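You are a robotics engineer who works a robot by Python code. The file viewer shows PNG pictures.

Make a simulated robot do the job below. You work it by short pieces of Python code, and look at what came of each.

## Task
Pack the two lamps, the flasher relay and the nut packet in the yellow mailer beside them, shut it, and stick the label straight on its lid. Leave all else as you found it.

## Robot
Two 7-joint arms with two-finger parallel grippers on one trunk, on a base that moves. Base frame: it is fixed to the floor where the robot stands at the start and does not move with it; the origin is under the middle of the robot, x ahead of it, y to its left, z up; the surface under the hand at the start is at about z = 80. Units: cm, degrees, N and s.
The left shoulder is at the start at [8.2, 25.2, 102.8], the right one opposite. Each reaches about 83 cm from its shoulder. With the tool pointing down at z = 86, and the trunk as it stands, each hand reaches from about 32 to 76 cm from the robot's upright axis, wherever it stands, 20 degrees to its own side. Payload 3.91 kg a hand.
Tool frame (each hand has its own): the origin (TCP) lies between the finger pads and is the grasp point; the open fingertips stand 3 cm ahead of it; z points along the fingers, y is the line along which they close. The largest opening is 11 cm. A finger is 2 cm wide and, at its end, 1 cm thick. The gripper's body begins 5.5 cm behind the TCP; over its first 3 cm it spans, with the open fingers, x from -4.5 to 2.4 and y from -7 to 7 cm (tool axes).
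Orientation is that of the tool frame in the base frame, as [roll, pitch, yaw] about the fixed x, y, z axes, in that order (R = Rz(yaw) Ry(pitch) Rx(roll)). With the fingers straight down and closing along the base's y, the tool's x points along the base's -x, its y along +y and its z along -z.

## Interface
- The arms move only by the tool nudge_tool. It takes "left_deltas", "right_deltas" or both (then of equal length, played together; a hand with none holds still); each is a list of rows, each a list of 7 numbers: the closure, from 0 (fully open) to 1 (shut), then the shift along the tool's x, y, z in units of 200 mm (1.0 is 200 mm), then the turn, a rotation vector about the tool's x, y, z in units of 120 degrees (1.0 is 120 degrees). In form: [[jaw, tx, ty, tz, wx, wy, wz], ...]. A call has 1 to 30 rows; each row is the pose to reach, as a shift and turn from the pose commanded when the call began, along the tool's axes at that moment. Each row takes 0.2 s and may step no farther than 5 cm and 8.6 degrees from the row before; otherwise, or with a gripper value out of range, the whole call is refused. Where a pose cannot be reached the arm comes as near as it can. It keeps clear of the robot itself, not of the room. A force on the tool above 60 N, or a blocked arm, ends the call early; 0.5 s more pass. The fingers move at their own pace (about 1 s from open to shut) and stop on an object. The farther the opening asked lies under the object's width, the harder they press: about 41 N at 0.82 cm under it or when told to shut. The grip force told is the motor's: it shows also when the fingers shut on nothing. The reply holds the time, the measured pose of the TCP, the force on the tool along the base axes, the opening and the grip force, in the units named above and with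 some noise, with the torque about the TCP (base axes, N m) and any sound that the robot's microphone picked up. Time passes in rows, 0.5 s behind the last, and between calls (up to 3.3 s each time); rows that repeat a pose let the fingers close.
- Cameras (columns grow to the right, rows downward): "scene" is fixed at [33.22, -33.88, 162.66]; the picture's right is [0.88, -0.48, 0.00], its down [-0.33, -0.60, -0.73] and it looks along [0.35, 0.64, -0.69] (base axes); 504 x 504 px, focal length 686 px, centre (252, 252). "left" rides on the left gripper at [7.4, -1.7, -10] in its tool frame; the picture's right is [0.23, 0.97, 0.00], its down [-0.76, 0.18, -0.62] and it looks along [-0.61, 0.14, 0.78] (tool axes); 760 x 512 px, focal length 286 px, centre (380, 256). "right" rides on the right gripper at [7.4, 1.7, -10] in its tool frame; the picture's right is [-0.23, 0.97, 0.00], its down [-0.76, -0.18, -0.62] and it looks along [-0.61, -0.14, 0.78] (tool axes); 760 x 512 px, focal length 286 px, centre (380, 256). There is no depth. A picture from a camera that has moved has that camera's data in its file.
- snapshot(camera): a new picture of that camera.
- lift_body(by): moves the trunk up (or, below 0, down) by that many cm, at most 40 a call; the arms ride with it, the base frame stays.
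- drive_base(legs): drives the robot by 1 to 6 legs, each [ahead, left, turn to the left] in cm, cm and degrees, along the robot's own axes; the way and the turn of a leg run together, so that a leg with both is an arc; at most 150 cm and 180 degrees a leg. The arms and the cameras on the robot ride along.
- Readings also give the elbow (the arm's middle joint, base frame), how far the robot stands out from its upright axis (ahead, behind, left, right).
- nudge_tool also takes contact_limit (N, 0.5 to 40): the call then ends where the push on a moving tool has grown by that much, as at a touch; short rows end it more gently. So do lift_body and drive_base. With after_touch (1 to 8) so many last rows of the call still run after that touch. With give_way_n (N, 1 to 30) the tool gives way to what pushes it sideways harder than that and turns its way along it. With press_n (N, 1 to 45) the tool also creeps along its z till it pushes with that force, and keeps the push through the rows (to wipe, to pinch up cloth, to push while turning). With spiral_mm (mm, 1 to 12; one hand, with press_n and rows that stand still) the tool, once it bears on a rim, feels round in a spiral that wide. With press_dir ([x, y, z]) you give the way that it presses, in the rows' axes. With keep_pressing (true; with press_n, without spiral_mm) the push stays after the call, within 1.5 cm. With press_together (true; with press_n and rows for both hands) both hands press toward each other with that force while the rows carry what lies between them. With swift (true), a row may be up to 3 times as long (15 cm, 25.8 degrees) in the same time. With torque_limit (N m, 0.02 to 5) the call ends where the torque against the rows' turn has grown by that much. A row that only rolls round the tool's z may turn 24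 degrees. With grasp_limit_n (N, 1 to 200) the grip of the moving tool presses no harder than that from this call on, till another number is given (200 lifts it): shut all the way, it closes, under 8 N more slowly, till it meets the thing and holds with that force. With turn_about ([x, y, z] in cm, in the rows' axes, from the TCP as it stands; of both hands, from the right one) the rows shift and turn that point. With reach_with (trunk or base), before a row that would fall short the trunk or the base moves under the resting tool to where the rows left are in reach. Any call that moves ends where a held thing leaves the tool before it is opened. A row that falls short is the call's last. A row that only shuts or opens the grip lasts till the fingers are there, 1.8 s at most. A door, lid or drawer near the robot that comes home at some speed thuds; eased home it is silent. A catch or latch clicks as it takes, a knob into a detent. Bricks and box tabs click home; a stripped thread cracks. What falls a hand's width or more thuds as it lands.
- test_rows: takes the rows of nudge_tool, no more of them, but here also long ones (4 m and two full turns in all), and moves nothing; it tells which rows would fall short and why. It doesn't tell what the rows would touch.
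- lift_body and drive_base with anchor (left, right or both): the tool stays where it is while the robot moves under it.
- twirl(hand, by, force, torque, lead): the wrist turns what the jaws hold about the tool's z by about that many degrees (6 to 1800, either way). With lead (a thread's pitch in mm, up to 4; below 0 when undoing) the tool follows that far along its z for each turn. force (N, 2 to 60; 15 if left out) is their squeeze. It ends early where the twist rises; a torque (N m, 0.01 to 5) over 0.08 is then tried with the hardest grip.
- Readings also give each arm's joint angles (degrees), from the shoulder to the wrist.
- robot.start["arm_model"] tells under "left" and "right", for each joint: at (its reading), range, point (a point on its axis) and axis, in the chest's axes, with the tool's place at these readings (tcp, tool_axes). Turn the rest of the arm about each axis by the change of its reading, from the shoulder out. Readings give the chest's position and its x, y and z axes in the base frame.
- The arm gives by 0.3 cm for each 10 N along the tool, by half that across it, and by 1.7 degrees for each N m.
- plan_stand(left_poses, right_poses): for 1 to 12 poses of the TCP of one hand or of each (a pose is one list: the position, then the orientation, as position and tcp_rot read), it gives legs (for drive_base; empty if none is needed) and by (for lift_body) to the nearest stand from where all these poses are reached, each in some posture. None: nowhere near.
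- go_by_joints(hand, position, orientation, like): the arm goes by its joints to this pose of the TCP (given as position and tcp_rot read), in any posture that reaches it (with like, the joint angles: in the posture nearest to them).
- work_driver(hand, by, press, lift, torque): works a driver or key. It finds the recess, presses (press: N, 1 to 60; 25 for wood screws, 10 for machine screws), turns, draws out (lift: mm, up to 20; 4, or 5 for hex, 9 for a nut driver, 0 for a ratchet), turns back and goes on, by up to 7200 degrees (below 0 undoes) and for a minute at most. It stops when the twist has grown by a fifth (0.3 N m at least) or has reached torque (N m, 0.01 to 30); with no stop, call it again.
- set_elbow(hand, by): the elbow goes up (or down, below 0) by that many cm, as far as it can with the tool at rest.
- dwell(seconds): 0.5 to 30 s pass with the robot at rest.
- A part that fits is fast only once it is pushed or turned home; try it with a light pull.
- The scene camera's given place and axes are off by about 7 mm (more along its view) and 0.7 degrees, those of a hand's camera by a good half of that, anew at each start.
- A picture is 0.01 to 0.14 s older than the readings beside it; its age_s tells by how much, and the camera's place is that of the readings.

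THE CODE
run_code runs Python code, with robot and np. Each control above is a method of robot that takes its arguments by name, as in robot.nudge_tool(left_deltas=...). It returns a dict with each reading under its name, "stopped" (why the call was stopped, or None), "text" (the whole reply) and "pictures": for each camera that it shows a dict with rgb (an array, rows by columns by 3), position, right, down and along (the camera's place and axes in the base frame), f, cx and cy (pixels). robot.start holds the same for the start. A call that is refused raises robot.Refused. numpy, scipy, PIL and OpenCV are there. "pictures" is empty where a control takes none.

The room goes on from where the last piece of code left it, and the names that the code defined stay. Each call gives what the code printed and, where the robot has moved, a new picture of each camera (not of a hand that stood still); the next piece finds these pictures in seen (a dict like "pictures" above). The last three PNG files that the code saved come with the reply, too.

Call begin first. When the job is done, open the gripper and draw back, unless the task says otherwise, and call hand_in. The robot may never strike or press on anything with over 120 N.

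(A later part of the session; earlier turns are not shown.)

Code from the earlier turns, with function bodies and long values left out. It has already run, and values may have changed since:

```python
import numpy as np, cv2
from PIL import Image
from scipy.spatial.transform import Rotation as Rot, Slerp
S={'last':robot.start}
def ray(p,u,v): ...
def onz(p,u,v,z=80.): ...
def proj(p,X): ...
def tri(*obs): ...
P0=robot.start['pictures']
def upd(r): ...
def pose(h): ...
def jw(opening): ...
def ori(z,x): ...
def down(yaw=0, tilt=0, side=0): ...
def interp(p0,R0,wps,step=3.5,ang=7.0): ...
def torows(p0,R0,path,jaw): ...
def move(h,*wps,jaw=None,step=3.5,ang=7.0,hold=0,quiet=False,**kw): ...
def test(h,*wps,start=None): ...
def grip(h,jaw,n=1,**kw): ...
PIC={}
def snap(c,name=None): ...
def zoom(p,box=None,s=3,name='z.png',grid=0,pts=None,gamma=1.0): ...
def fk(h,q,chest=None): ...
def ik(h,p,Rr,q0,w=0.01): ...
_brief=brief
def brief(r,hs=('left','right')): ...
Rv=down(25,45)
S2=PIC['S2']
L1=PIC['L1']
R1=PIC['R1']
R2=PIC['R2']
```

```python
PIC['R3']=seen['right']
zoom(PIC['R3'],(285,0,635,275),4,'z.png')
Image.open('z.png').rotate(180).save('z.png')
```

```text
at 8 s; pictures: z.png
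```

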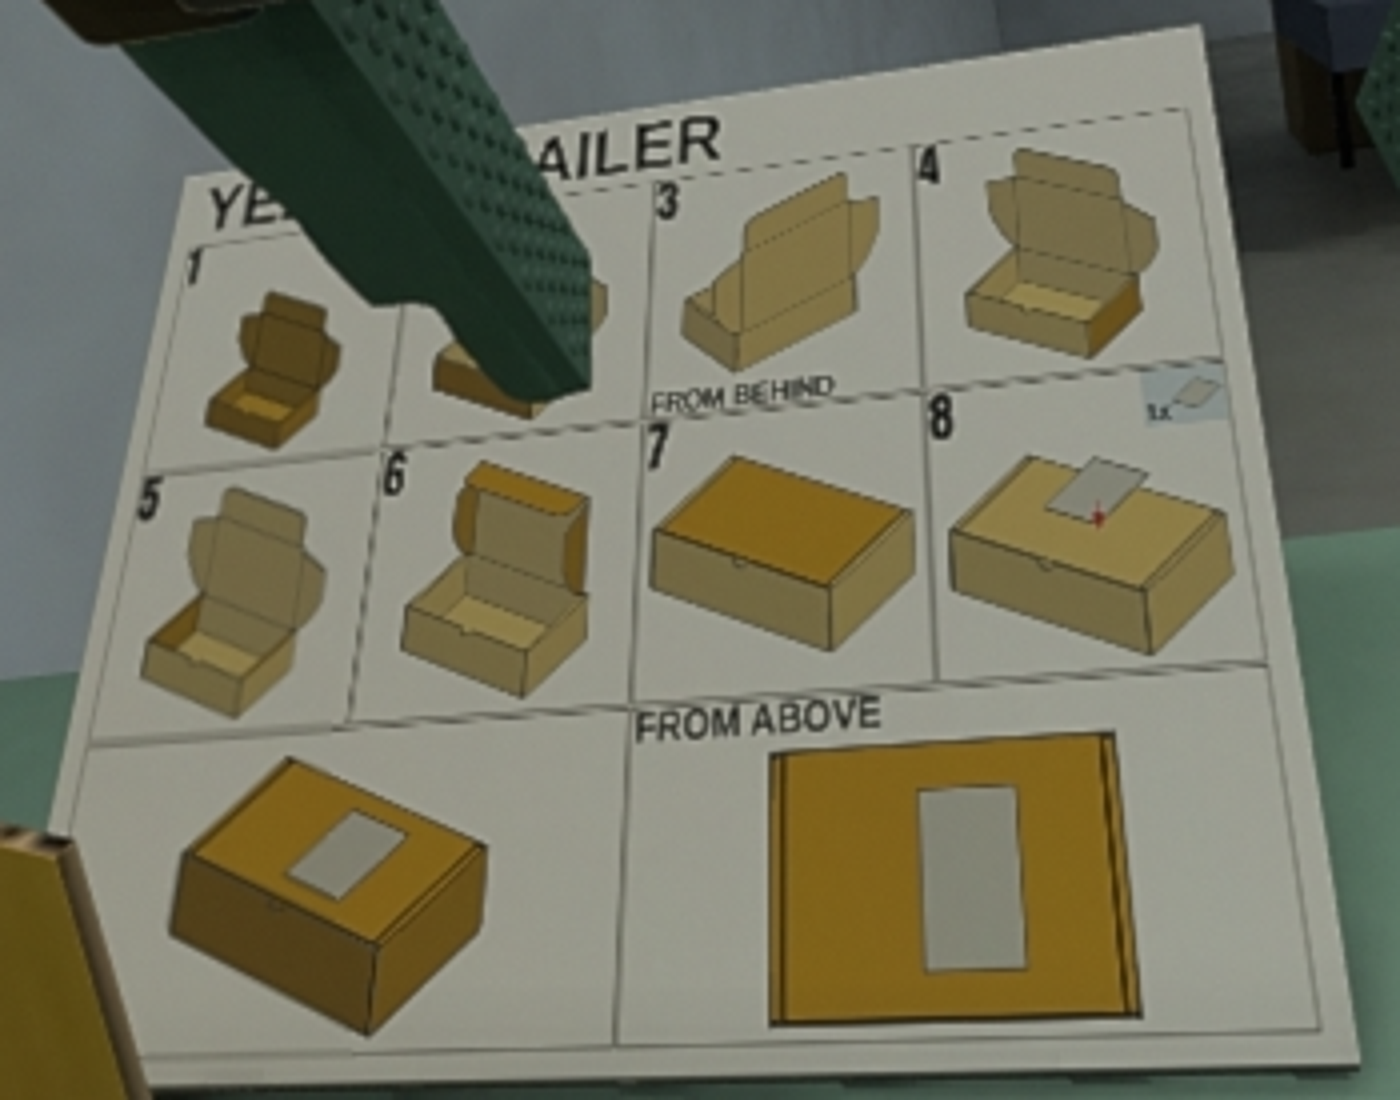

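```python
a=onz(R1,193,224);b=onz(R1,590,2);print(a,b)
TH=np.degrees(np.arctan2(-(b-a)[0],(b-a)[1]));print('table yaw',TH)
TH=11.5
RT=Rot.from_euler('z',TH,degrees=True)
def T(X): return RT.inv().apply(X)
def B(u,v=None,z=None):
    return RT.apply(np.array([u,v,z] if v is not None else u,float))
print('front edge',T(a),T(b),T(onz(S2,0,402)),T(onz(S2,65,503)))
print('left edge',T(onz(L1,757,18)),T(onz(L1,568,305)),T(onz(S2,180,114)),T(onz(S2,40,171)))
print('back edge',T(onz(S2,310,205)))
print('leg foot',T(onz(S2,25,472,0)),T(onz(S2,36,465,0)),T(onz(S2,0,412,0)))
print('right legs',T(onz(R1,303,132,0)),T(onz(R1,267,154,0)))
for X in ([35.44,32.19,85.83],[52.6,34.51,87.14],[57.64,7.78,87.37],[40.6,4.25,87.32],[51.77,39.97,100.88],[58.61,2.53,101.24],[58.23,1.63,96.15],[46.16,-28.5,87.55],[48.64,-35.6,87.41],[56.57,-24.87,87.53]): print(T(X))
print('relay',T(onz(S2,222,166,83)),'nuts',T(onz(S2,195,187,82)))
def eul(Rr): return list(map(float,Rr.as_euler('xyz',degrees=True)))
for tl in (0,20,35):
    print(robot.plan_stand(left_poses=[[79.5,63,82.5]+eul(down(TH,tl)),[46,20,86]+eul(down(TH,tl))])['text'])
```

```text
[ 43.9  -45.45  80.  ] [30.   27.64 80.  ]
table yaw 10.767977620267299
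front edge [ 33.96 -53.29  80.  ] [34.91 21.11 80.  ] [34.85 26.34 80.  ] [34.42  6.89 80.  ]
left edge [37.18 74.69 80.  ] [85.08 74.29 80.  ] [99.1  71.35 80.  ] [65.25 72.36 80.  ]
back edge [99.11 29.59 80.  ]
leg foot [39.06 66.25  0.  ] [42.16 66.21  0.  ] [42.16 87.31  0.  ]
right legs [ 38.26 -48.4    0.  ] [ 38.24 -68.21   0.  ]
[41.15 24.48 85.83]
[58.42 23.33 87.14]
[58.03 -3.87 87.37]
[40.63 -3.93 87.32]
[ 58.7   28.85 100.88]
[ 57.94  -9.21 101.24]
[ 57.39 -10.01  96.15]
[ 39.55 -37.13  87.55]
[ 40.57 -44.58  87.41]
[ 50.48 -35.65  87.53]
relay [91.64 46.8  83.  ] nuts [84.37 45.96 82.  ]
legs: [[22.5, 22.5, 0.0]]
by: -10.0
legs: [[22.5, 22.5, 0.0]]
by: 0.0
legs: [[15.0, 15.0, 0.0], [0.0, 0.0, -15.0]]
by: 0.0
at 8 s; pictures: scene
```

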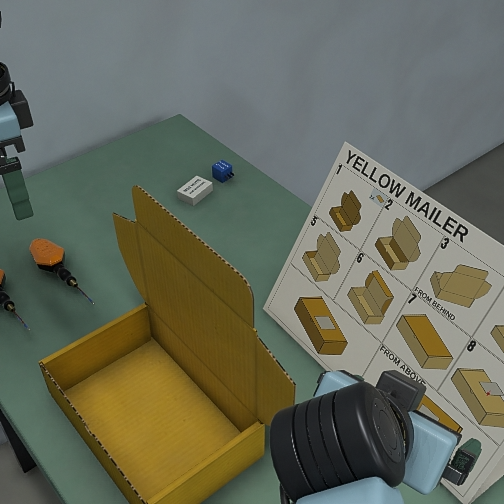

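```python
TH=10.9
RT=Rot.from_euler('z',TH,degrees=True)
test('right',([52,-24,108],down(15,20)),([40,-36,102],down(15,-10,25)))
r=move('right',([52,-24,108],down(15,20)),([40,-36,102],down(15,-10,25)))
print(r['stands out'])
```

```text
every row is in reach
 right: pos [40.15, -36.04, 102.36] rot [154.3, -9.0, -160.7] F [-0.7, 0.0, -0.6] T [0.02, -0.01, 0.02] open 10.98 grip 0.1
  {'stopped': None, 't': 11.0, "right joints allow a turn about the tool's z of": [340.0, -10.0]}
  q [111.7, 73.8, -83.6, 105.3, -62.1, 96.9, -163.1] elbow [17.55, -56.36, 116.91]
[51.3, 28.0, 62.0, 63.1]
at 11 s; pictures: scene, right
```

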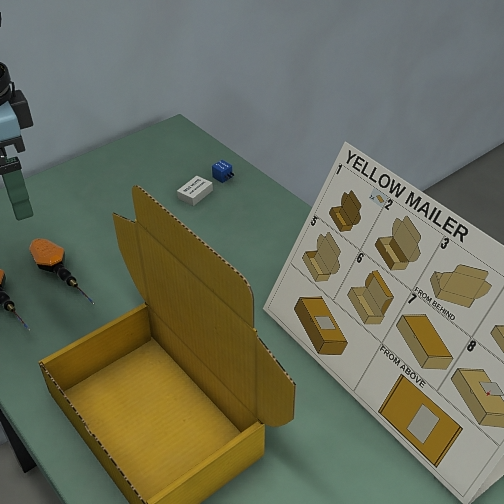

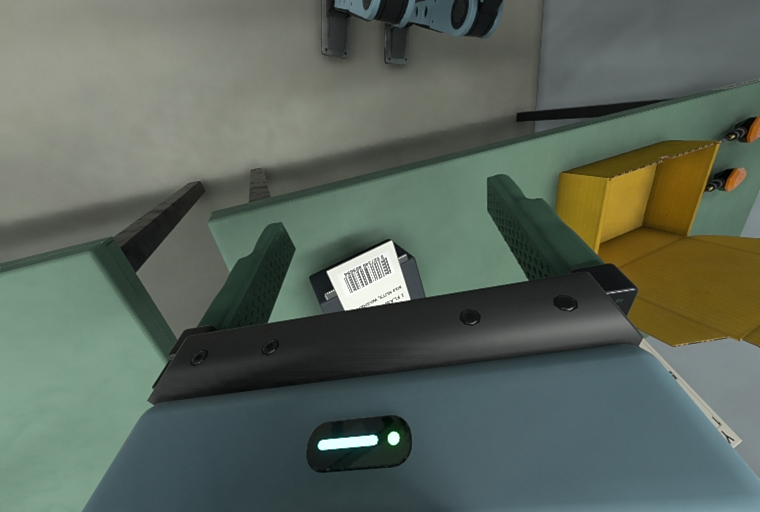

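```python
R4=PIC['R4']=seen['right']
print('toes',onz(R4,335,56,0),onz(R4,397,64,0),'knee',[onz(R4,485,37,z) for z in(40,50,60)])
print('wall',T(onz(R4,536,105,0)),T(onz(R4,543,5,0)),'leg',T(onz(R4,517,118,0)))
print(T(onz(R4,212,213)),T(onz(R4,755,81)))
for n,X in dict(elbowL=S['last']['left_elbow']).items(): print(n,T(X))
# left arm postures with a lower elbow
q=np.array(S['last']['left_joint angles'])
print(robot.plan_stand(left_poses=[[79.5,63,82.5]+eul(down(TH+20,30)),[46,20,86]+eul(down(TH,0))])['text'])
```

```text
toes [ 10.57 -11.38   0.  ] [10.72 11.91  0.  ] knee [array([11.38, 18.12, 40.  ]), array([14.72, 10.1 , 50.  ]), array([18.05,  2.08, 60.  ])]
wall [36.08 79.55  0.  ] [-1.11 79.26  0.  ] leg [39.96 68.32  0.  ]
[ 33.91 -52.93  80.  ] [33.8  48.54 80.  ]
elbowL [ 20.99  51.15 132.76]
legs: [[22.5, 15.0, 0.0]]
by: 0.0
at 11 s; pictures: scene
```

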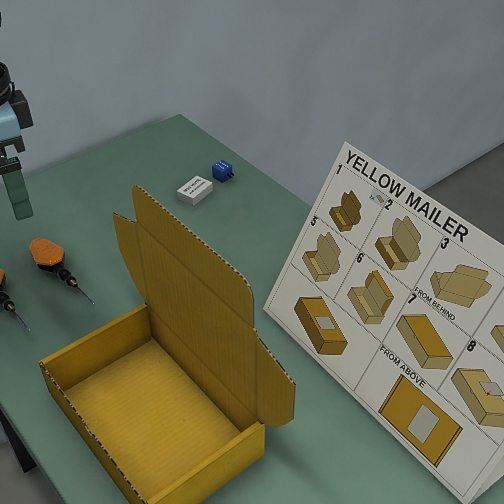

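```python
def dn(yaw=0,tilt=0,side=0): return down(TH+yaw,tilt,side)
def tp(h):
    p,Rr=pose(h);return T(p)
r=move('right',([42,-28,108],dn(0,10)))
test('left',(B(48,46,104),dn(-45)),(B(49,46,100),dn(-90)))
test('left',(B(48,46,104),dn(45)),(B(49,46,100),dn(90)))
```

```text
right: pos [42.07, -28.22, 108.05] rot [-179.9, 9.7, -169.1] F [0.0, 0.3, -0.1] T [0.01, -0.01, 0.0] open 10.98 grip 0.0
  {'stopped': None, 't': 12.4, "right joints allow a turn about the tool's z of": [300.0, -40.0]}
  q [121.7, 64.3, -81.4, 125.1, -85.2, 95.0, -129.6] elbow [22.55, -53.92, 120.09]
every row is in reach
every row is in reach
at 12 s; pictures: scene, right
```

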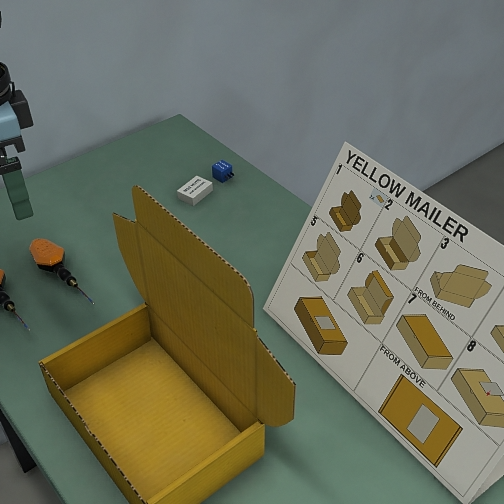

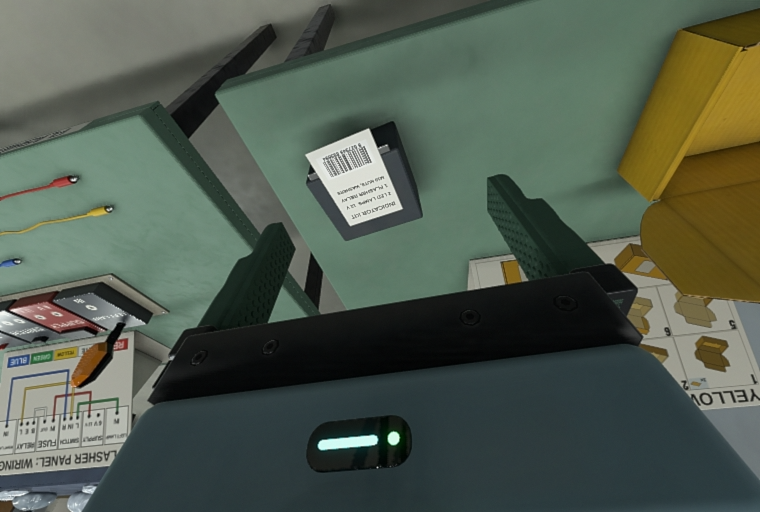

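```python
PIC['R5']=seen['right']
r=move('left',(B(47,44,106),dn(-45)),(B(48,46,98),dn(-90)))
p=snap('left','L2');zoom(p,(180,0,620,300),3,'z.png',grid=20)
```

```text
left: pos [38.38, 54.13, 97.93] rot [-179.6, 0.0, 101.0] F [-0.6, 0.5, -0.9] T [0.01, -0.01, -0.03] open 11.01 grip 0.2
  {'stopped': None, 't': 15.2, "left joints allow a turn about the tool's z of": [100.0, -240.0]}
  q [35.4, 95.3, -15.3, 104.8, 94.4, -85.4, -65.7] elbow [7.81, 58.47, 119.14]
at 15 s; pictures: scene, left, z.png
```

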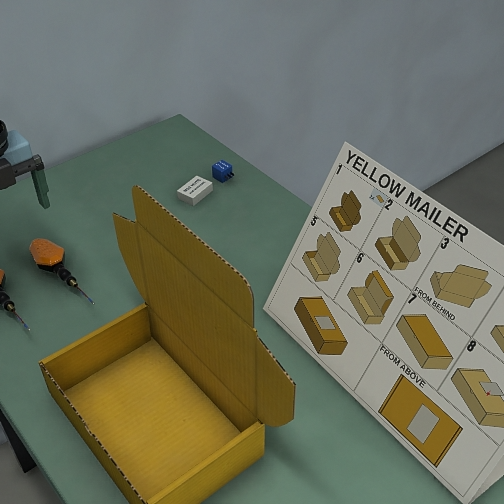

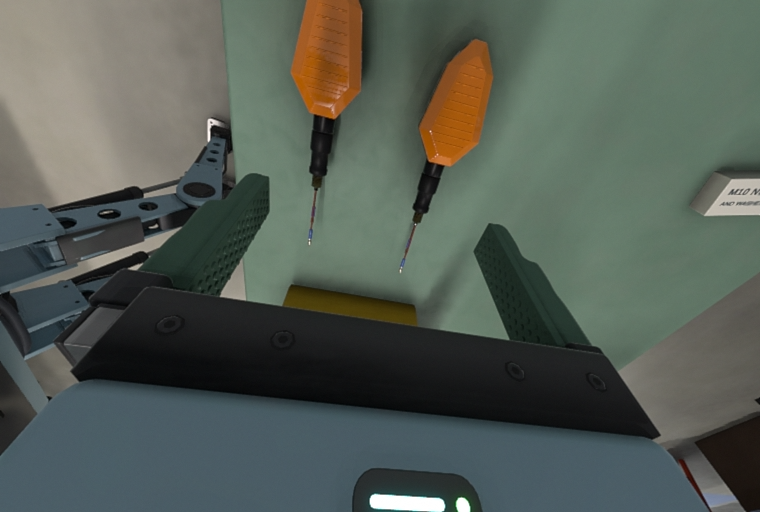

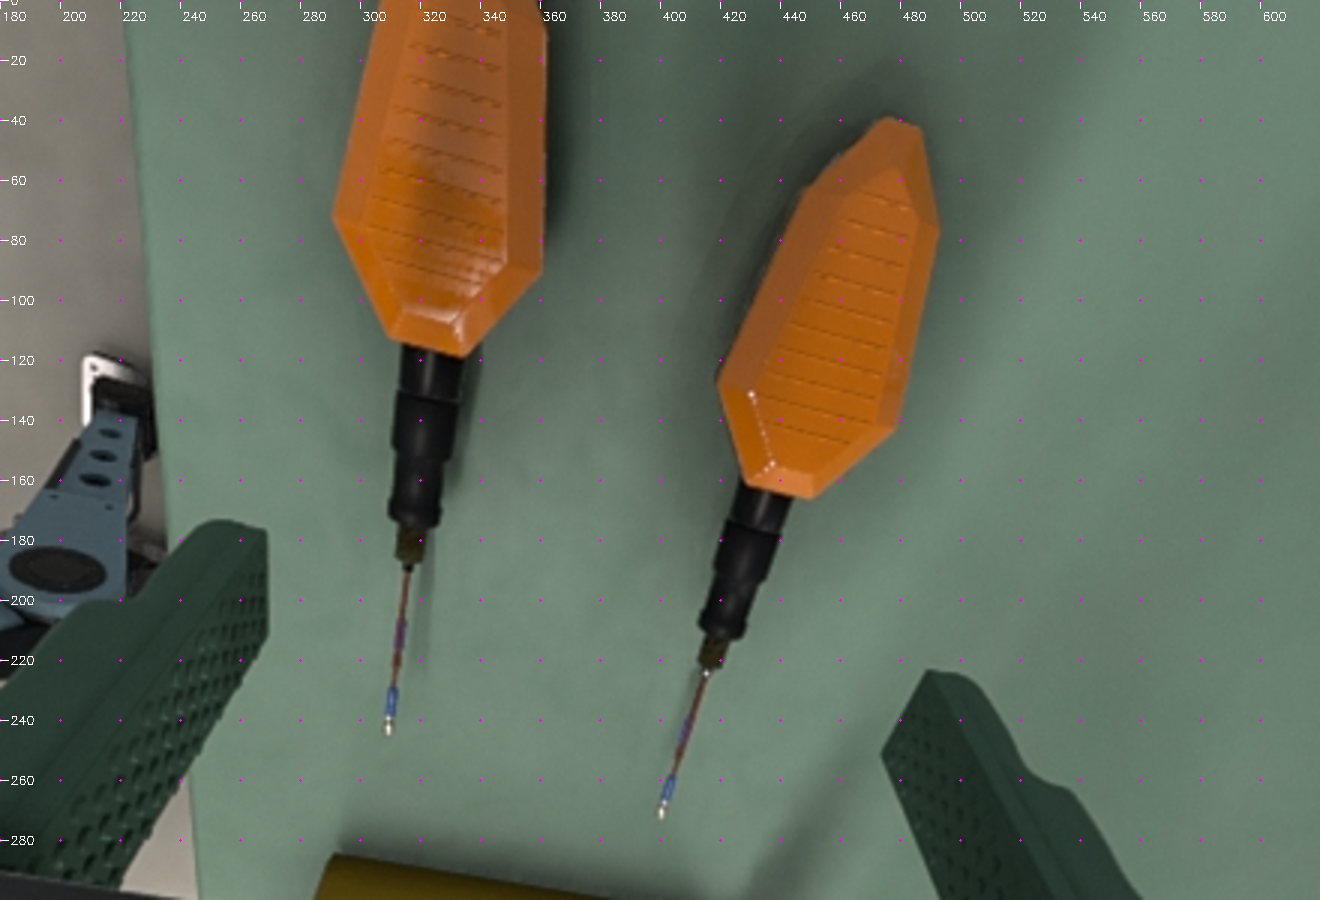

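```python
L0=PIC['L0'];L2=PIC['L2']
zoom(L0,(360,40,680,260),4,'z.png',grid=20)
def TT(*o):
    X,e=tri(*o);return T(X),e
print('wire1',TT((L0,399,97.5),(L1,393,74),(L2,309.5,243),(S2,29,329.5)))
print('wire2',TT((L0,376,214),(L1,379,163),(L2,400.3,271),(S2,93.5,303.5)))
print('stud1',TT((L0,493,99),(L2,317.5,175)))
print('stud2',TT((L0,450,212),(L2,420,211)))
print('tip2',TT((L0,583,212),(L2,481,41),(L1,529,163)))
print('tip1',TT((L0,663,98),(L1,574,77)))
print('wide1 front',TT((L0,601,66),(L2,291,72)),'wide1 back',TT((L0,576,139),(L2,360,90)))
print('wide2 front',TT((L0,531,192),(L2,419,127)),'wide2 back',TT((L0,514,238),(L2,478.5,143)))
print('box left bottom',TT((L0,273,49),(L2,291,285)),TT((L0,301,234),(L2,415,306)))
```

```text
wire1 (array([43.11, 34.18, 82.87]), [0.29, 0.13, 0.27, 0.36])
wire2 (array([53.59, 32.74, 82.84]), [0.25, 0.32, 0.35, 0.38])
stud1 (array([42.98, 41.84, 82.94]), [0.09, 0.09])
stud2 (array([53.22, 40.43, 82.86]), [0.08, 0.08])
tip2 (array([53.1 , 54.27, 82.28]), [0.19, 0.27, 0.12])
tip1 (array([42.48, 55.77, 82.28]), [0.09, 0.09])
wide1 front (array([40.41, 49.29, 82.87]), [0.03, 0.03]) wide1 back (array([45.53, 49.44, 83.47]), [0.05, 0.05])
wide2 front (array([50.73, 47.84, 82.81]), [0.05, 0.05]) wide2 back (array([55.94, 47.84, 83.07]), [0.03, 0.03])
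box left bottom (array([40.62, 24.32, 80.28]), [0.12, 0.12]) (array([58.13, 24.28, 80.36]), [0.02, 0.02])
at 15 s; pictures: z.png
```

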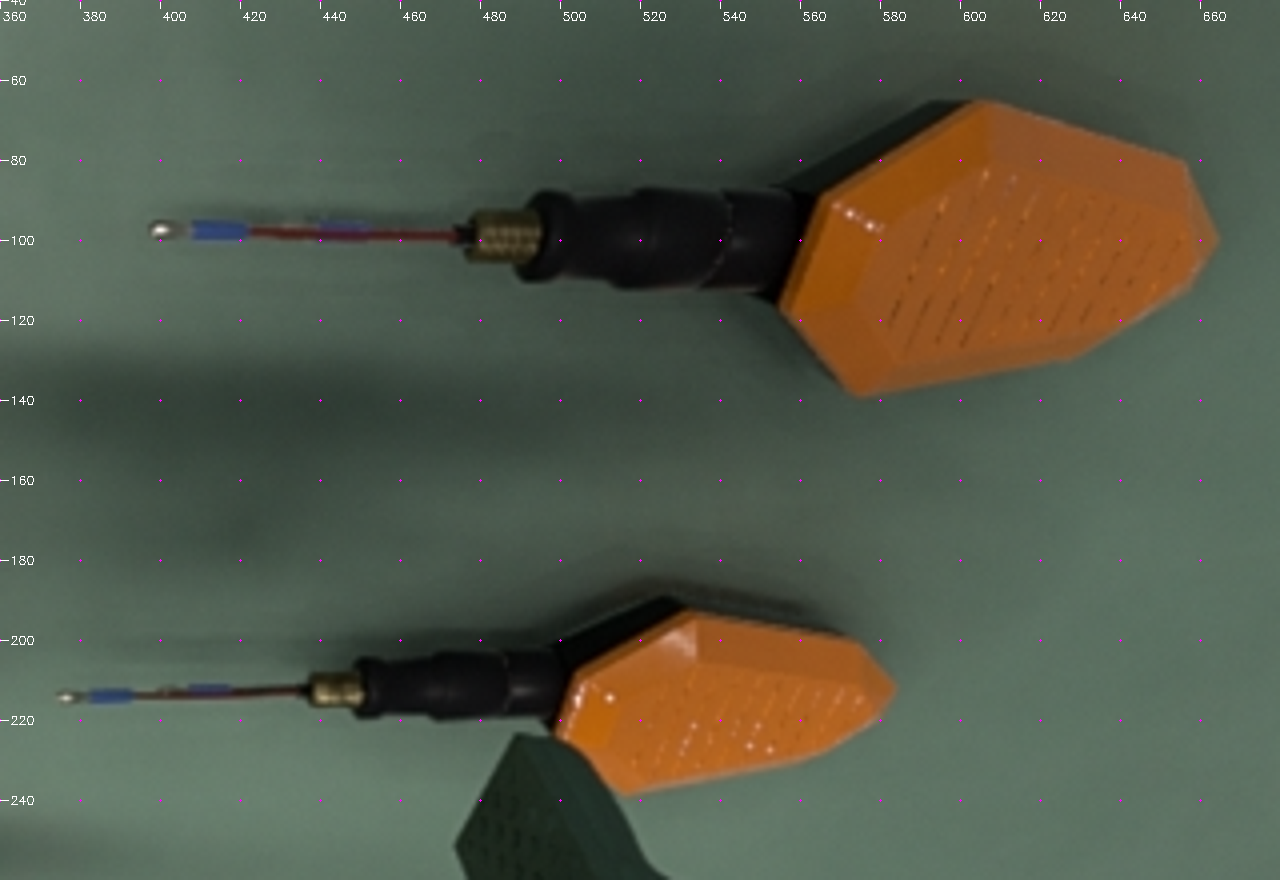

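```python
Rg=dn(-88.7,0,20)
zt=T(Rg.apply([0,0,1]));print(zt)
stalk=np.array([53.25,43.6,82.6])
g2=stalk-zt*1.7
r=move('left',(B(g2-zt*7),Rg),jaw=jw(4.4),hold=2)
p=snap('left','L3');zoom(p,(230,0,530,300),4,'z.png',grid=20,pts=[B(stalk)])
print(tp('left'))
```

```text
[ 0.34  0.01 -0.94]
 left: pos [41.3, 52.43, 90.82] rot [159.7, -0.3, 102.0] F [0.3, 0.4, 0.0] T [0.04, 0.0, 0.03] open 4.36 grip 0.0
  {'stopped': None, 't': 16.3, "left joints allow a turn about the tool's z of": [130.0, -220.0]}
  q [35.0, 99.3, -32.4, 114.6, 75.3, -50.9, -49.3] elbow [7.4, 58.33, 120.78]
[50.47 43.67 90.82]
at 16 s; pictures: scene, left, z.png
```

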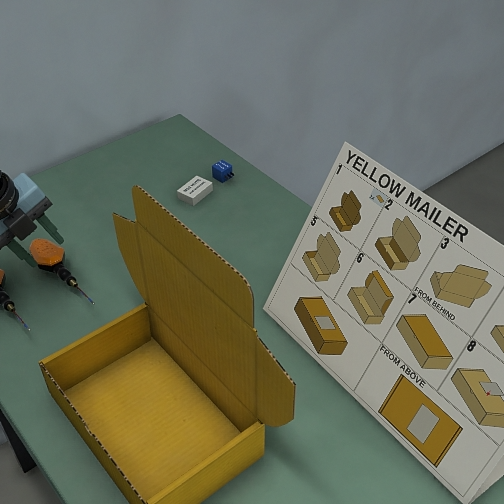

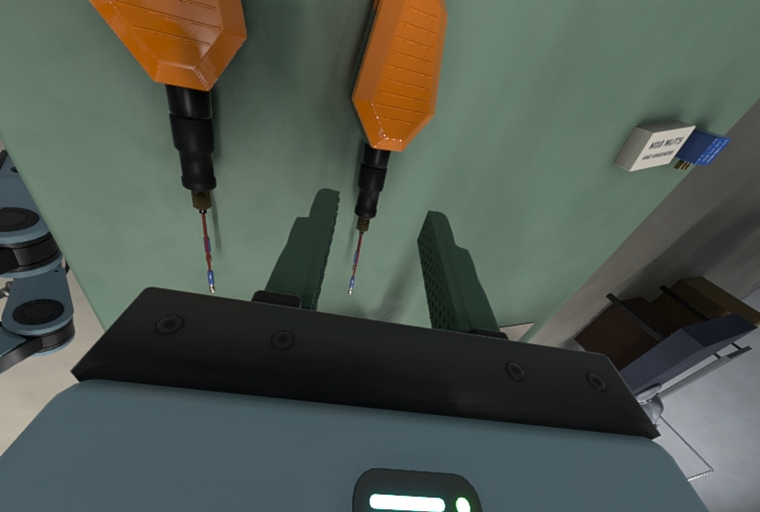

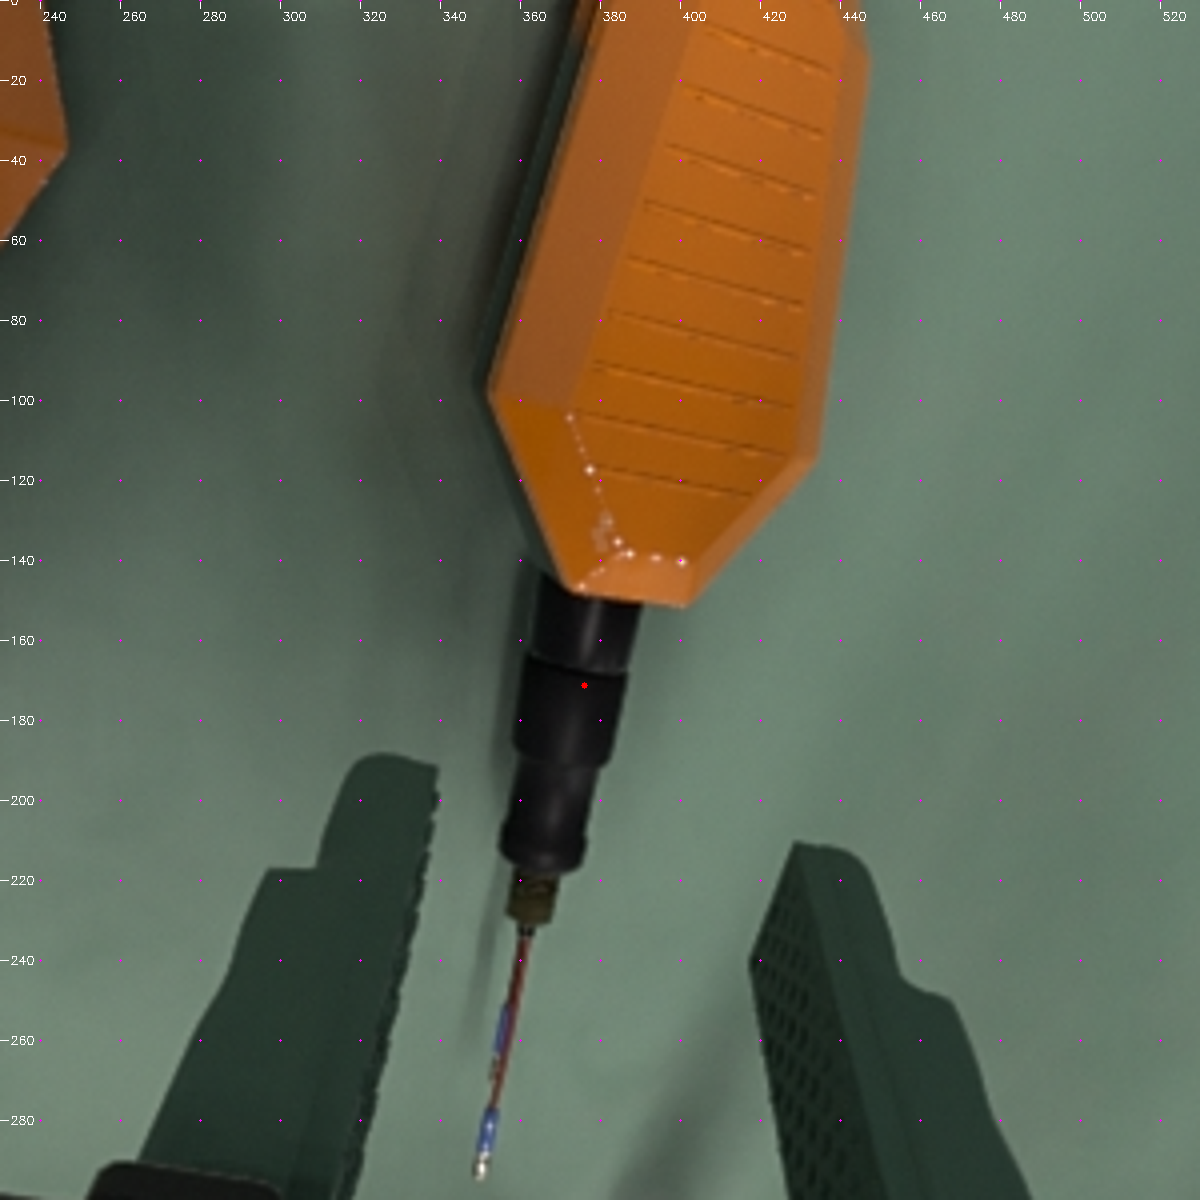

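```python
g2=np.array([53.15,43.5,82.5])-zt*1.7
r=move('left',(B(g2-zt*2.5),Rg),quiet=True)
r=move('left',(B(g2),Rg),contact_limit=5,hold=1)
r=grip('left',1.0,grasp_limit_n=20)
print(tp('left'))
```

```text
left: pos [43.31, 52.54, 84.21] rot [160.1, 0.1, 102.1] F [-0.1, -0.6, 0.2] T [0.0, 0.01, 0.02] open 4.36 grip 0.1
  {'stopped': None, 't': 18.4, "left joints allow a turn about the tool's z of": [120.0, -360.0]}
  q [33.6, 85.4, -31.3, 106.3, 66.4, -54.3, -52.1] elbow [8.78, 58.7, 113.05]
 left: pos [43.29, 52.53, 84.19] rot [160.1, 0.2, 102.6] F [0.2, 0.5, 0.1] T [-0.01, 0.02, 0.02] open 1.72 grip 15.4
  {'stopped': None, 't': 19.8, "left joints allow a turn about the tool's z of": [120.0, -360.0]}
  q [33.6, 85.4, -31.3, 106.4, 66.2, -54.4, -51.5] elbow [9.03, 58.33, 112.39]
[52.44 43.4  84.19]
at 20 s; pictures: scene, left
```

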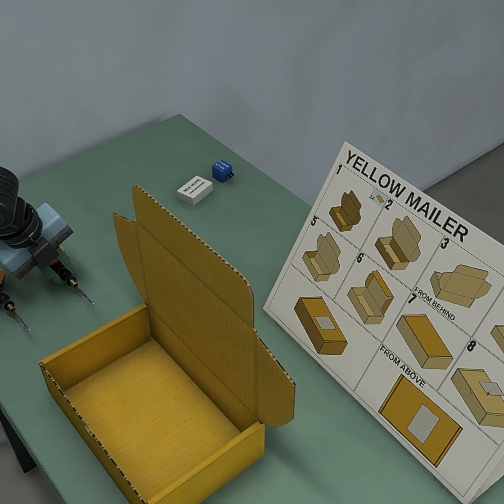

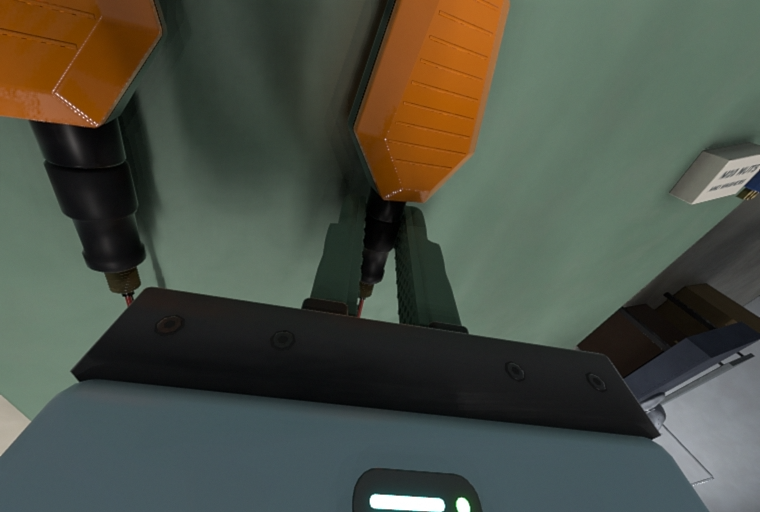

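```python
Rp=dn(-90,0,20)
r=move('left',(B(51.5,43.4,88),Rg),(B(49.5,43,95),Rp),step=2.5,quiet=True)
r=move('left',(B(49.5,25,95),Rp),(B(51,10.1,94),Rp),step=2.5,hold=2)
print(tp('left'))
```

```text
left: pos [47.64, 19.4, 93.93] rot [159.9, 0.3, 100.5] F [-0.1, 0.1, -0.8] T [-0.05, -0.03, -0.05] open 1.72 grip 19.7
  {'stopped': None, 't': 25.0, "left joints allow a turn about the tool's z of": [170.0, -200.0]}
  q [79.4, 40.9, -58.9, 121.2, 50.8, -103.8, -15.0] elbow [28.86, 45.19, 103.08]
[50.45 10.04 93.93]
at 25 s; pictures: scene, left
```

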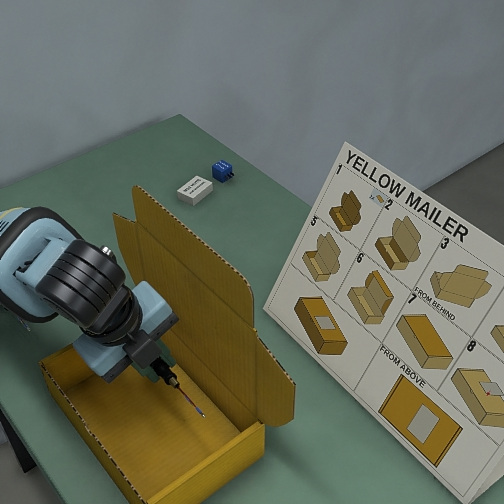

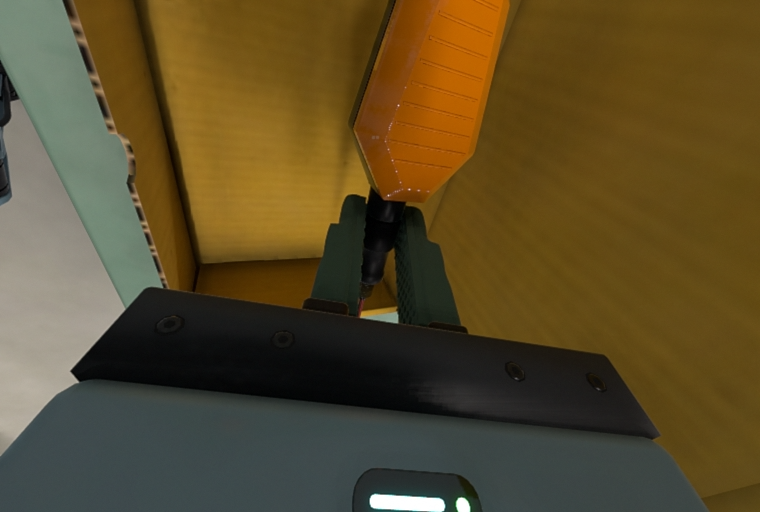

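```python
L4=PIC['L4']=seen['left']
print('front right inner',T(onz(L4,199,263,80.5)),'front floor',T(onz(L4,150,80,80.5)),'back floor',T(onz(L4,510,30,80.5)),T(onz(L4,425,205,80.5)))
print('notch',T(onz(L4,130,160,87.0)),'front top',T(onz(L4,72,5,87.2)),T(onz(L4,163,285,87.2)))
print('wire',T(onz(seen['scene'],203,415,92.6)))
r=move('left',(B(52.6,10.1,89),Rp),(B(53.1,10.1,86.5),Rp),step=2,contact_limit=5,hold=2)
print(tp('left'))
```

```text
front right inner [41.06 -2.   80.5 ] front floor [40.66 12.2  80.5 ] back floor [63.92 19.4  80.5 ] [62.13  4.34 80.5 ]
notch [40.61 10.27 87.  ] front top [40.47 15.76 87.2 ] [40.29  2.23 87.2 ]
wire [51.06 -0.53 92.6 ]
 left: pos [50.3, 20.19, 86.52] rot [160.4, -0.1, 100.9] F [-0.1, 0.3, 0.0] T [-0.02, 0.0, 0.03] open 1.72 grip 20.5
  {'stopped': None, 't': 28.8, "left joints allow a turn about the tool's z of": [170.0, -250.0]}
  q [73.9, 40.1, -62.8, 111.6, 43.4, -93.5, -19.3] elbow [27.66, 44.46, 100.62]
[53.21 10.31 86.52]
at 29 s; pictures: scene, left
```

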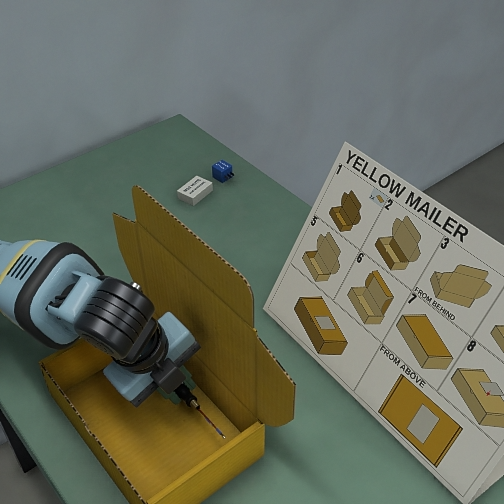

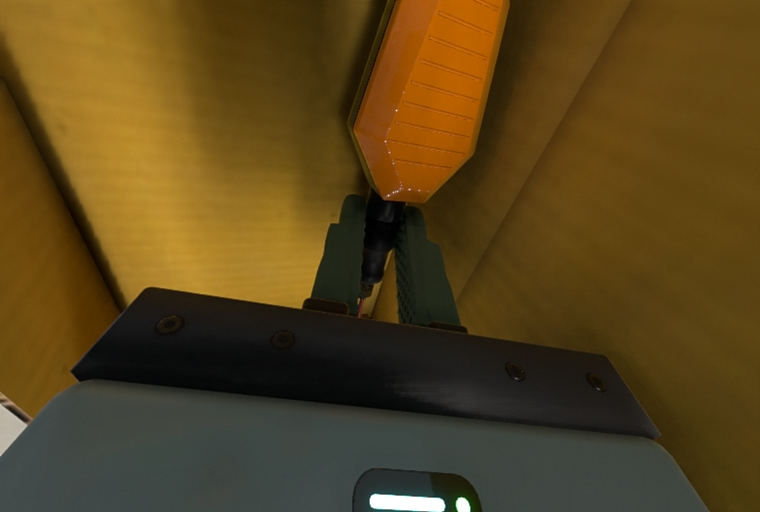

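```python
r=move('left',(B(53.1,10.3,84.3),Rp),step=0.5,contact_limit=2.5,hold=1)
print(tp('left'))
r=grip('left',jw(3.6))
p=tp('left')
r=move('left',(B(p-zt*5),Rp),(B(49,12,98),Rp),step=2.5,hold=1)
```

```text
left: pos [50.17, 20.11, 84.44] rot [160.1, -0.5, 101.1] F [0.7, 0.3, -0.3] T [0.0, 0.02, 0.03] open 1.72 grip 20.2
  {'stopped': "stopped in row 6 (left hand): the force on the tool changed by as much as was asked; the commanded pose now lies on the row's line, as far along as the tool got", 't': 30.6, "left joints allow a turn about the tool's z of": [170.0, -250.0], 'stopped in row 6 (left hand)': "the force on the tool changed by as much as was asked; the commanded pose now lies on the row's line, as far along as the tool got"}
  q [72.3, 39.6, -64.0, 110.4, 41.0, -91.6, -19.1] elbow [27.12, 44.22, 99.69]
[53.07 10.26 84.44]
 left: pos [50.17, 20.11, 84.44] rot [160.1, -0.5, 101.2] F [-0.1, -0.2, 0.2] T [-0.04, -0.02, 0.01] open 3.61 grip 0.0
  {'stopped': None, 't': 31.1, "left joints allow a turn about the tool's z of": [170.0, -250.0]}
  q [72.3, 39.7, -64.0, 110.4, 41.0, -91.6, -19.1] elbow [27.12, 44.22, 99.69]
 left: pos [45.86, 20.99, 98.07] rot [159.9, 0.2, 101.0] F [0.8, -0.4, -0.1] T [0.0, 0.0, 0.01] open 3.61 grip 0.0
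  {'stopped': None, 't': 32.7, "left joints allow a turn about the tool's z of": [170.0, -190.0]}
  q [87.5, 46.3, -61.4, 126.4, 59.9, -104.5, -10.6] elbow [28.46, 47.53, 106.83]
at 33 s; pictures: scene, left
```

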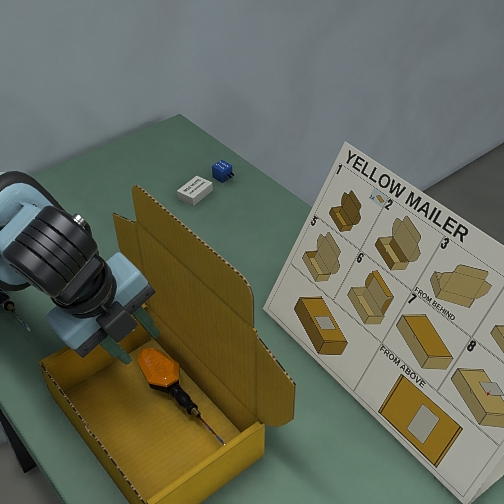

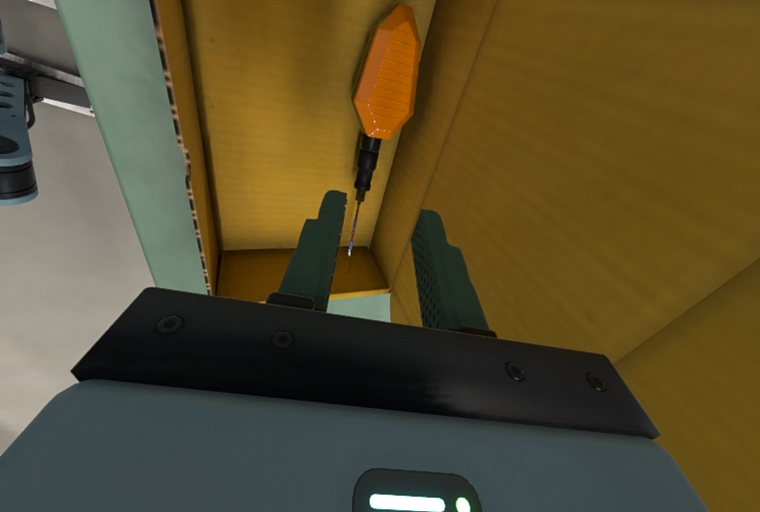

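```python
L5=PIC['L5']=seen['left'];S5=PIC['S5']=seen['scene']
print('inner corners',T(onz(L5,221,250,80.5)),T(onz(L5,368,247,80.5)),'lamp tip',T(onz(L5,404,5,82.6)),'wire',T(onz(L5,349.5,255,83)))
Rg=dn(-88.4,0,10);zt=T(Rg.apply([0,0,1]))
stalk=np.array([42.85,45.0,82.5]);g1=stalk-zt*1.5
r=move('left',(B(46,30,99),Rg),(B(g1-zt*12),Rg),(B(g1-zt*7),Rg),jaw=jw(4.4),hold=2)
p=snap('left','L6');zoom(p,(230,0,530,300),3,'z.png',grid=20,pts=[B(stalk)])
print(tp('left'))
```

```text
inner corners [40.83 -2.13 80.5 ] [57.31 -2.42 80.5 ] lamp tip [54.17 20.83 82.6 ] wire [53.99 -1.44 83.  ]
 left: pos [32.35, 51.98, 90.8] rot [169.9, -0.2, 102.2] F [0.2, -0.3, -0.3] T [0.0, 0.05, 0.0] open 4.41 grip 0.1
  {'stopped': None, 't': 35.9, "left joints allow a turn about the tool's z of": [110.0, -220.0]}
  q [69.7, 105.7, -68.4, 122.7, 81.5, -58.1, -55.1] elbow [1.77, 58.15, 122.03]
[41.6  44.92 90.8 ]
at 36 s; pictures: scene, left, z.png
```

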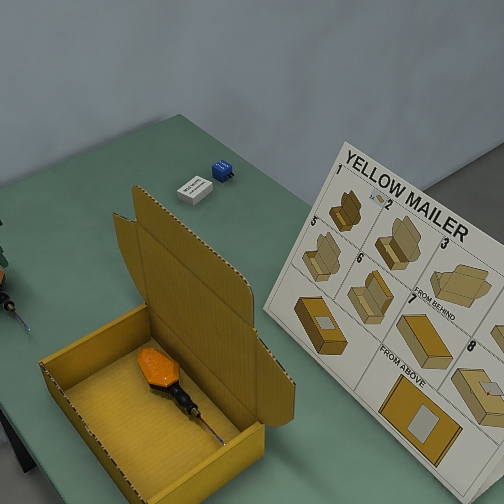

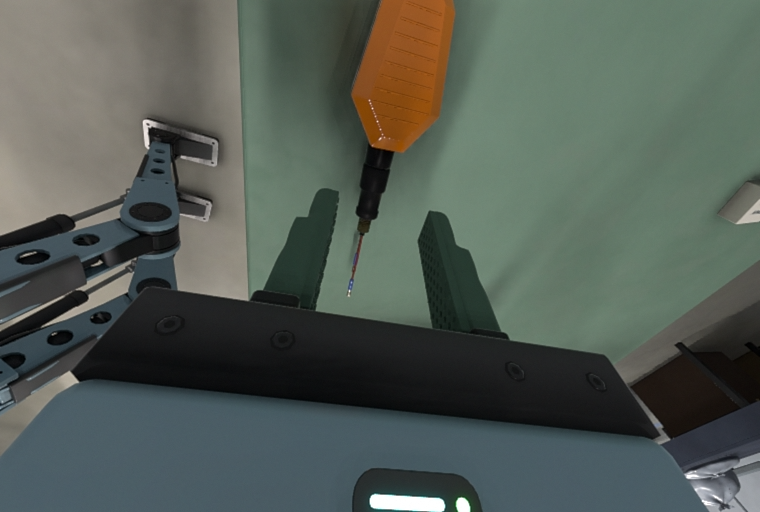

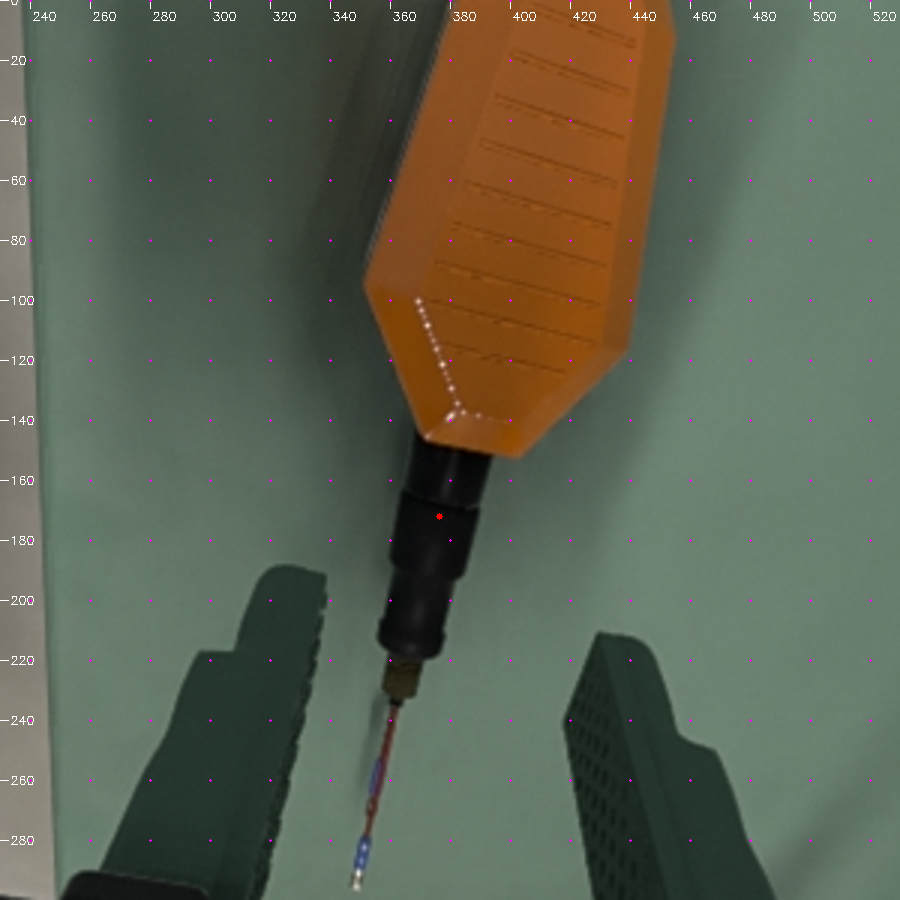

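```python
S6=PIC['S6']=seen['scene']
print('wire',TT((L5,349.5,255),(S6,225,444)))
r=move('left',(B(g1-zt*2.5),Rg),quiet=True)
r=move('left',(B(g1),Rg),contact_limit=5,hold=1)
r=grip('left',1.0,n=2,grasp_limit_n=20)
print(tp('left'))
Rp=dn(-90,0,10)
if 1.4<r['left_opening']<2.1:
    r=move('left',(B(42.6,45,88),Rg),(B(45,43,95),Rp),step=2.5,quiet=True)
    r=move('left',(B(47,25,95),Rp),(B(47.9,10.6,93),Rp),step=2.5,hold=3)
    print(tp('left'))
```

```text
wire (array([53.76, -0.88, 83.65]), [0.04, 0.04])
 left: pos [33.29, 52.26, 84.07] rot [170.5, 0.2, 102.7] F [-0.1, -0.4, -1.0] T [-0.05, 0.01, -0.02] open 4.41 grip 0.0
  {'stopped': None, 't': 38.0, "left joints allow a turn about the tool's z of": [120.0, -220.0]}
  q [64.8, 98.7, -73.0, 116.8, 74.4, -51.2, -51.7] elbow [4.79, 58.61, 118.71]
 left: pos [33.25, 52.28, 84.07] rot [170.1, 0.4, 102.9] F [0.7, 0.5, 0.1] T [0.01, -0.05, 0.01] open 1.74 grip 19.9
  {'stopped': None, 't': 39.8, "left joints allow a turn about the tool's z of": [120.0, -220.0]}
  q [64.7, 98.9, -73.1, 116.9, 74.5, -50.6, -51.8] elbow [4.72, 58.52, 119.26]
[42.54 45.05 84.07]
 left: pos [44.93, 19.43, 93.06] rot [169.9, 0.1, 100.7] F [-0.2, -0.7, 0.1] T [-0.05, -0.01, 0.0] open 1.74 grip 19.7
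  {'stopped': None, 't': 45.0, "left joints allow a turn about the tool's z of": [170.0, -190.0]}
  q [83.9, 43.4, -64.3, 120.5, 63.4, -102.1, -11.4] elbow [28.72, 45.91, 104.95]
[47.79 10.58 93.06]
at 45 s; pictures: scene, left
```

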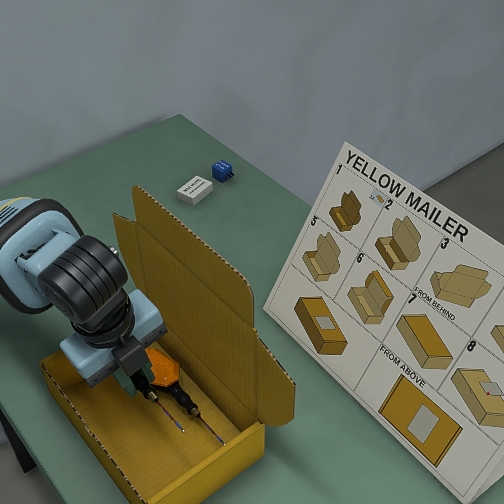

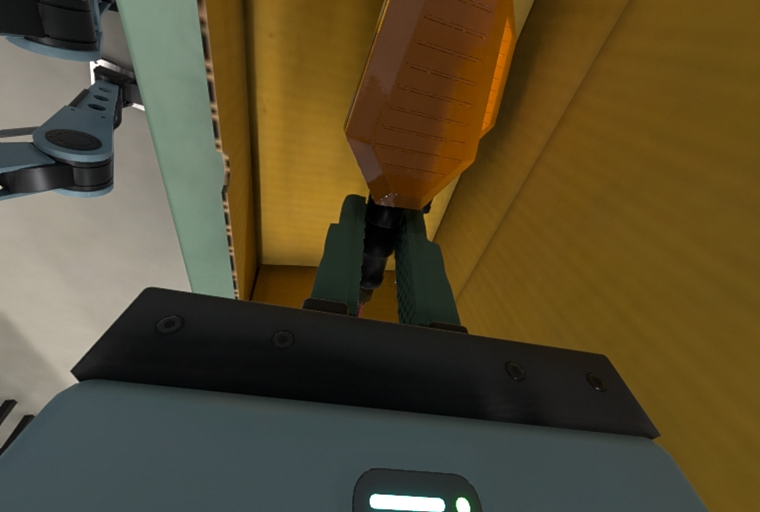

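```python
r=move('left',(B(47.8,10.6,86),Rp),step=2,contact_limit=4,hold=1,quiet=True)
if not r['stopped']:
    r=move('left',(B(47.8,10.6,84.15),Rp),step=0.4,contact_limit=2.5,hold=1)
print(tp('left'))
if tp('left')[2]<84.8:
    r=grip('left',jw(3.6))
    p=tp('left')
    r=move('left',(B(p-zt*5),Rp),(B(46,14,100),Rp),step=2.5,hold=1)
```

```text
left: pos [45.04, 19.33, 84.39] rot [170.4, -0.1, 101.1] F [-0.4, 0.0, -0.6] T [-0.03, -0.04, 0.03] open 1.74 grip 20.0
  {'stopped': "stopped in row 6 (left hand): the force on the tool changed by as much as was asked; the commanded pose now lies on the row's line, as far along as the tool got", 't': 50.0, "left joints allow a turn about the tool's z of": [170.0, -210.0], 'stopped in row 6 (left hand)': "the force on the tool changed by as much as was asked; the commanded pose now lies on the row's line, as far along as the tool got"}
  q [76.9, 43.0, -70.3, 115.4, 53.9, -92.8, -12.9] elbow [27.13, 45.78, 102.11]
[47.88 10.46 84.39]
 left: pos [45.04, 19.34, 84.38] rot [170.3, -0.2, 101.2] F [-0.2, 0.5, 0.5] T [-0.03, 0.0, 0.01] open 3.61 grip 0.0
  {'stopped': None, 't': 50.5, "left joints allow a turn about the tool's z of": [170.0, -210.0]}
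  q [76.8, 43.0, -70.3, 115.4, 53.9, -92.8, -12.9] elbow [27.13, 45.78, 102.11]
 left: pos [42.29, 22.47, 99.98] rot [170.0, 0.0, 100.7] F [-0.1, 0.6, -0.3] T [-0.01, -0.01, 0.02] open 3.61 grip 0.1
  {'stopped': None, 't': 52.3, "left joints allow a turn about the tool's z of": [160.0, -180.0]}
  q [95.4, 51.3, -65.3, 127.5, 77.0, -103.8, -8.4] elbow [27.49, 49.62, 110.8]
at 52 s; pictures: scene, left
```

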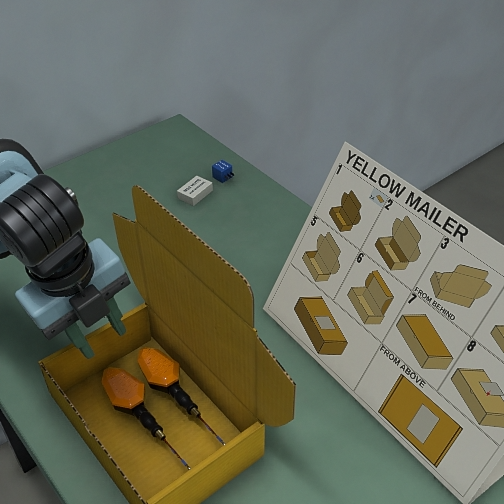

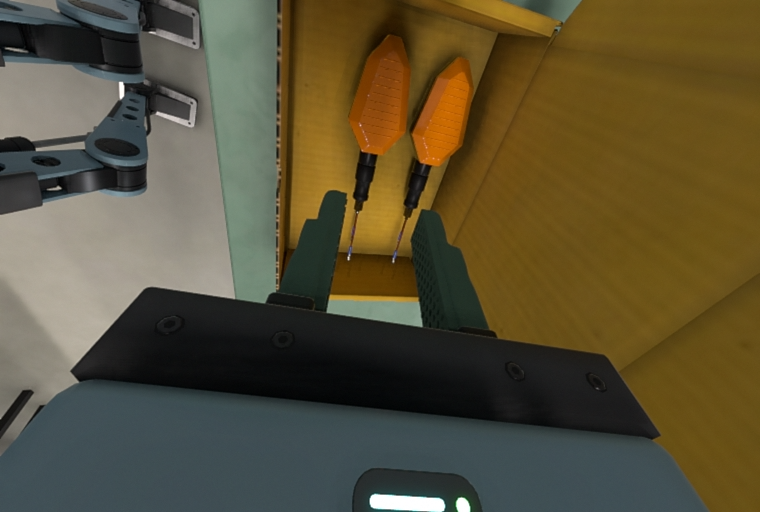

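```python
PIC['L7']=seen['left'];PIC['S7']=seen['scene']
r=move('left',(B(46,30,103),dn(-60,10,5)),([42,38,104],down(0,20)),jaw=jw(7))
r=move('right',([40,-33,107],down(0,20)))
print(r['stands out'],r['robot x, y, heading'],r['chest position'])
```

```text
left: pos [42.1, 38.02, 103.97] rot [179.9, 20.1, -179.7] F [0.9, 0.1, -0.3] T [-0.01, -0.01, -0.04] open 7.01 grip 0.1
  {'stopped': None, 't': 55.3, "left joints allow a turn about the tool's z of": [210.0, -120.0]}
  q [87.0, 81.5, -51.5, 129.0, 80.1, -87.8, 45.8] elbow [12.98, 57.81, 115.04]
 right: pos [40.14, -32.81, 106.95] rot [179.9, 19.9, -180.0] F [-0.6, -0.3, 0.1] T [0.01, -0.01, -0.02] open 10.98 grip 0.1
  {'stopped': None, 't': 56.5, "right joints allow a turn about the tool's z of": [290.0, -50.0]}
  q [123.6, 77.6, -83.6, 134.8, -93.7, 89.1, -122.8] elbow [15.31, -56.98, 118.8]
[44.4, 28.0, 65.0, 63.8] [0.06, -0.23, -0.1] [3.76, 0.1, 117.58]
at 56 s; pictures: scene, right, left
```

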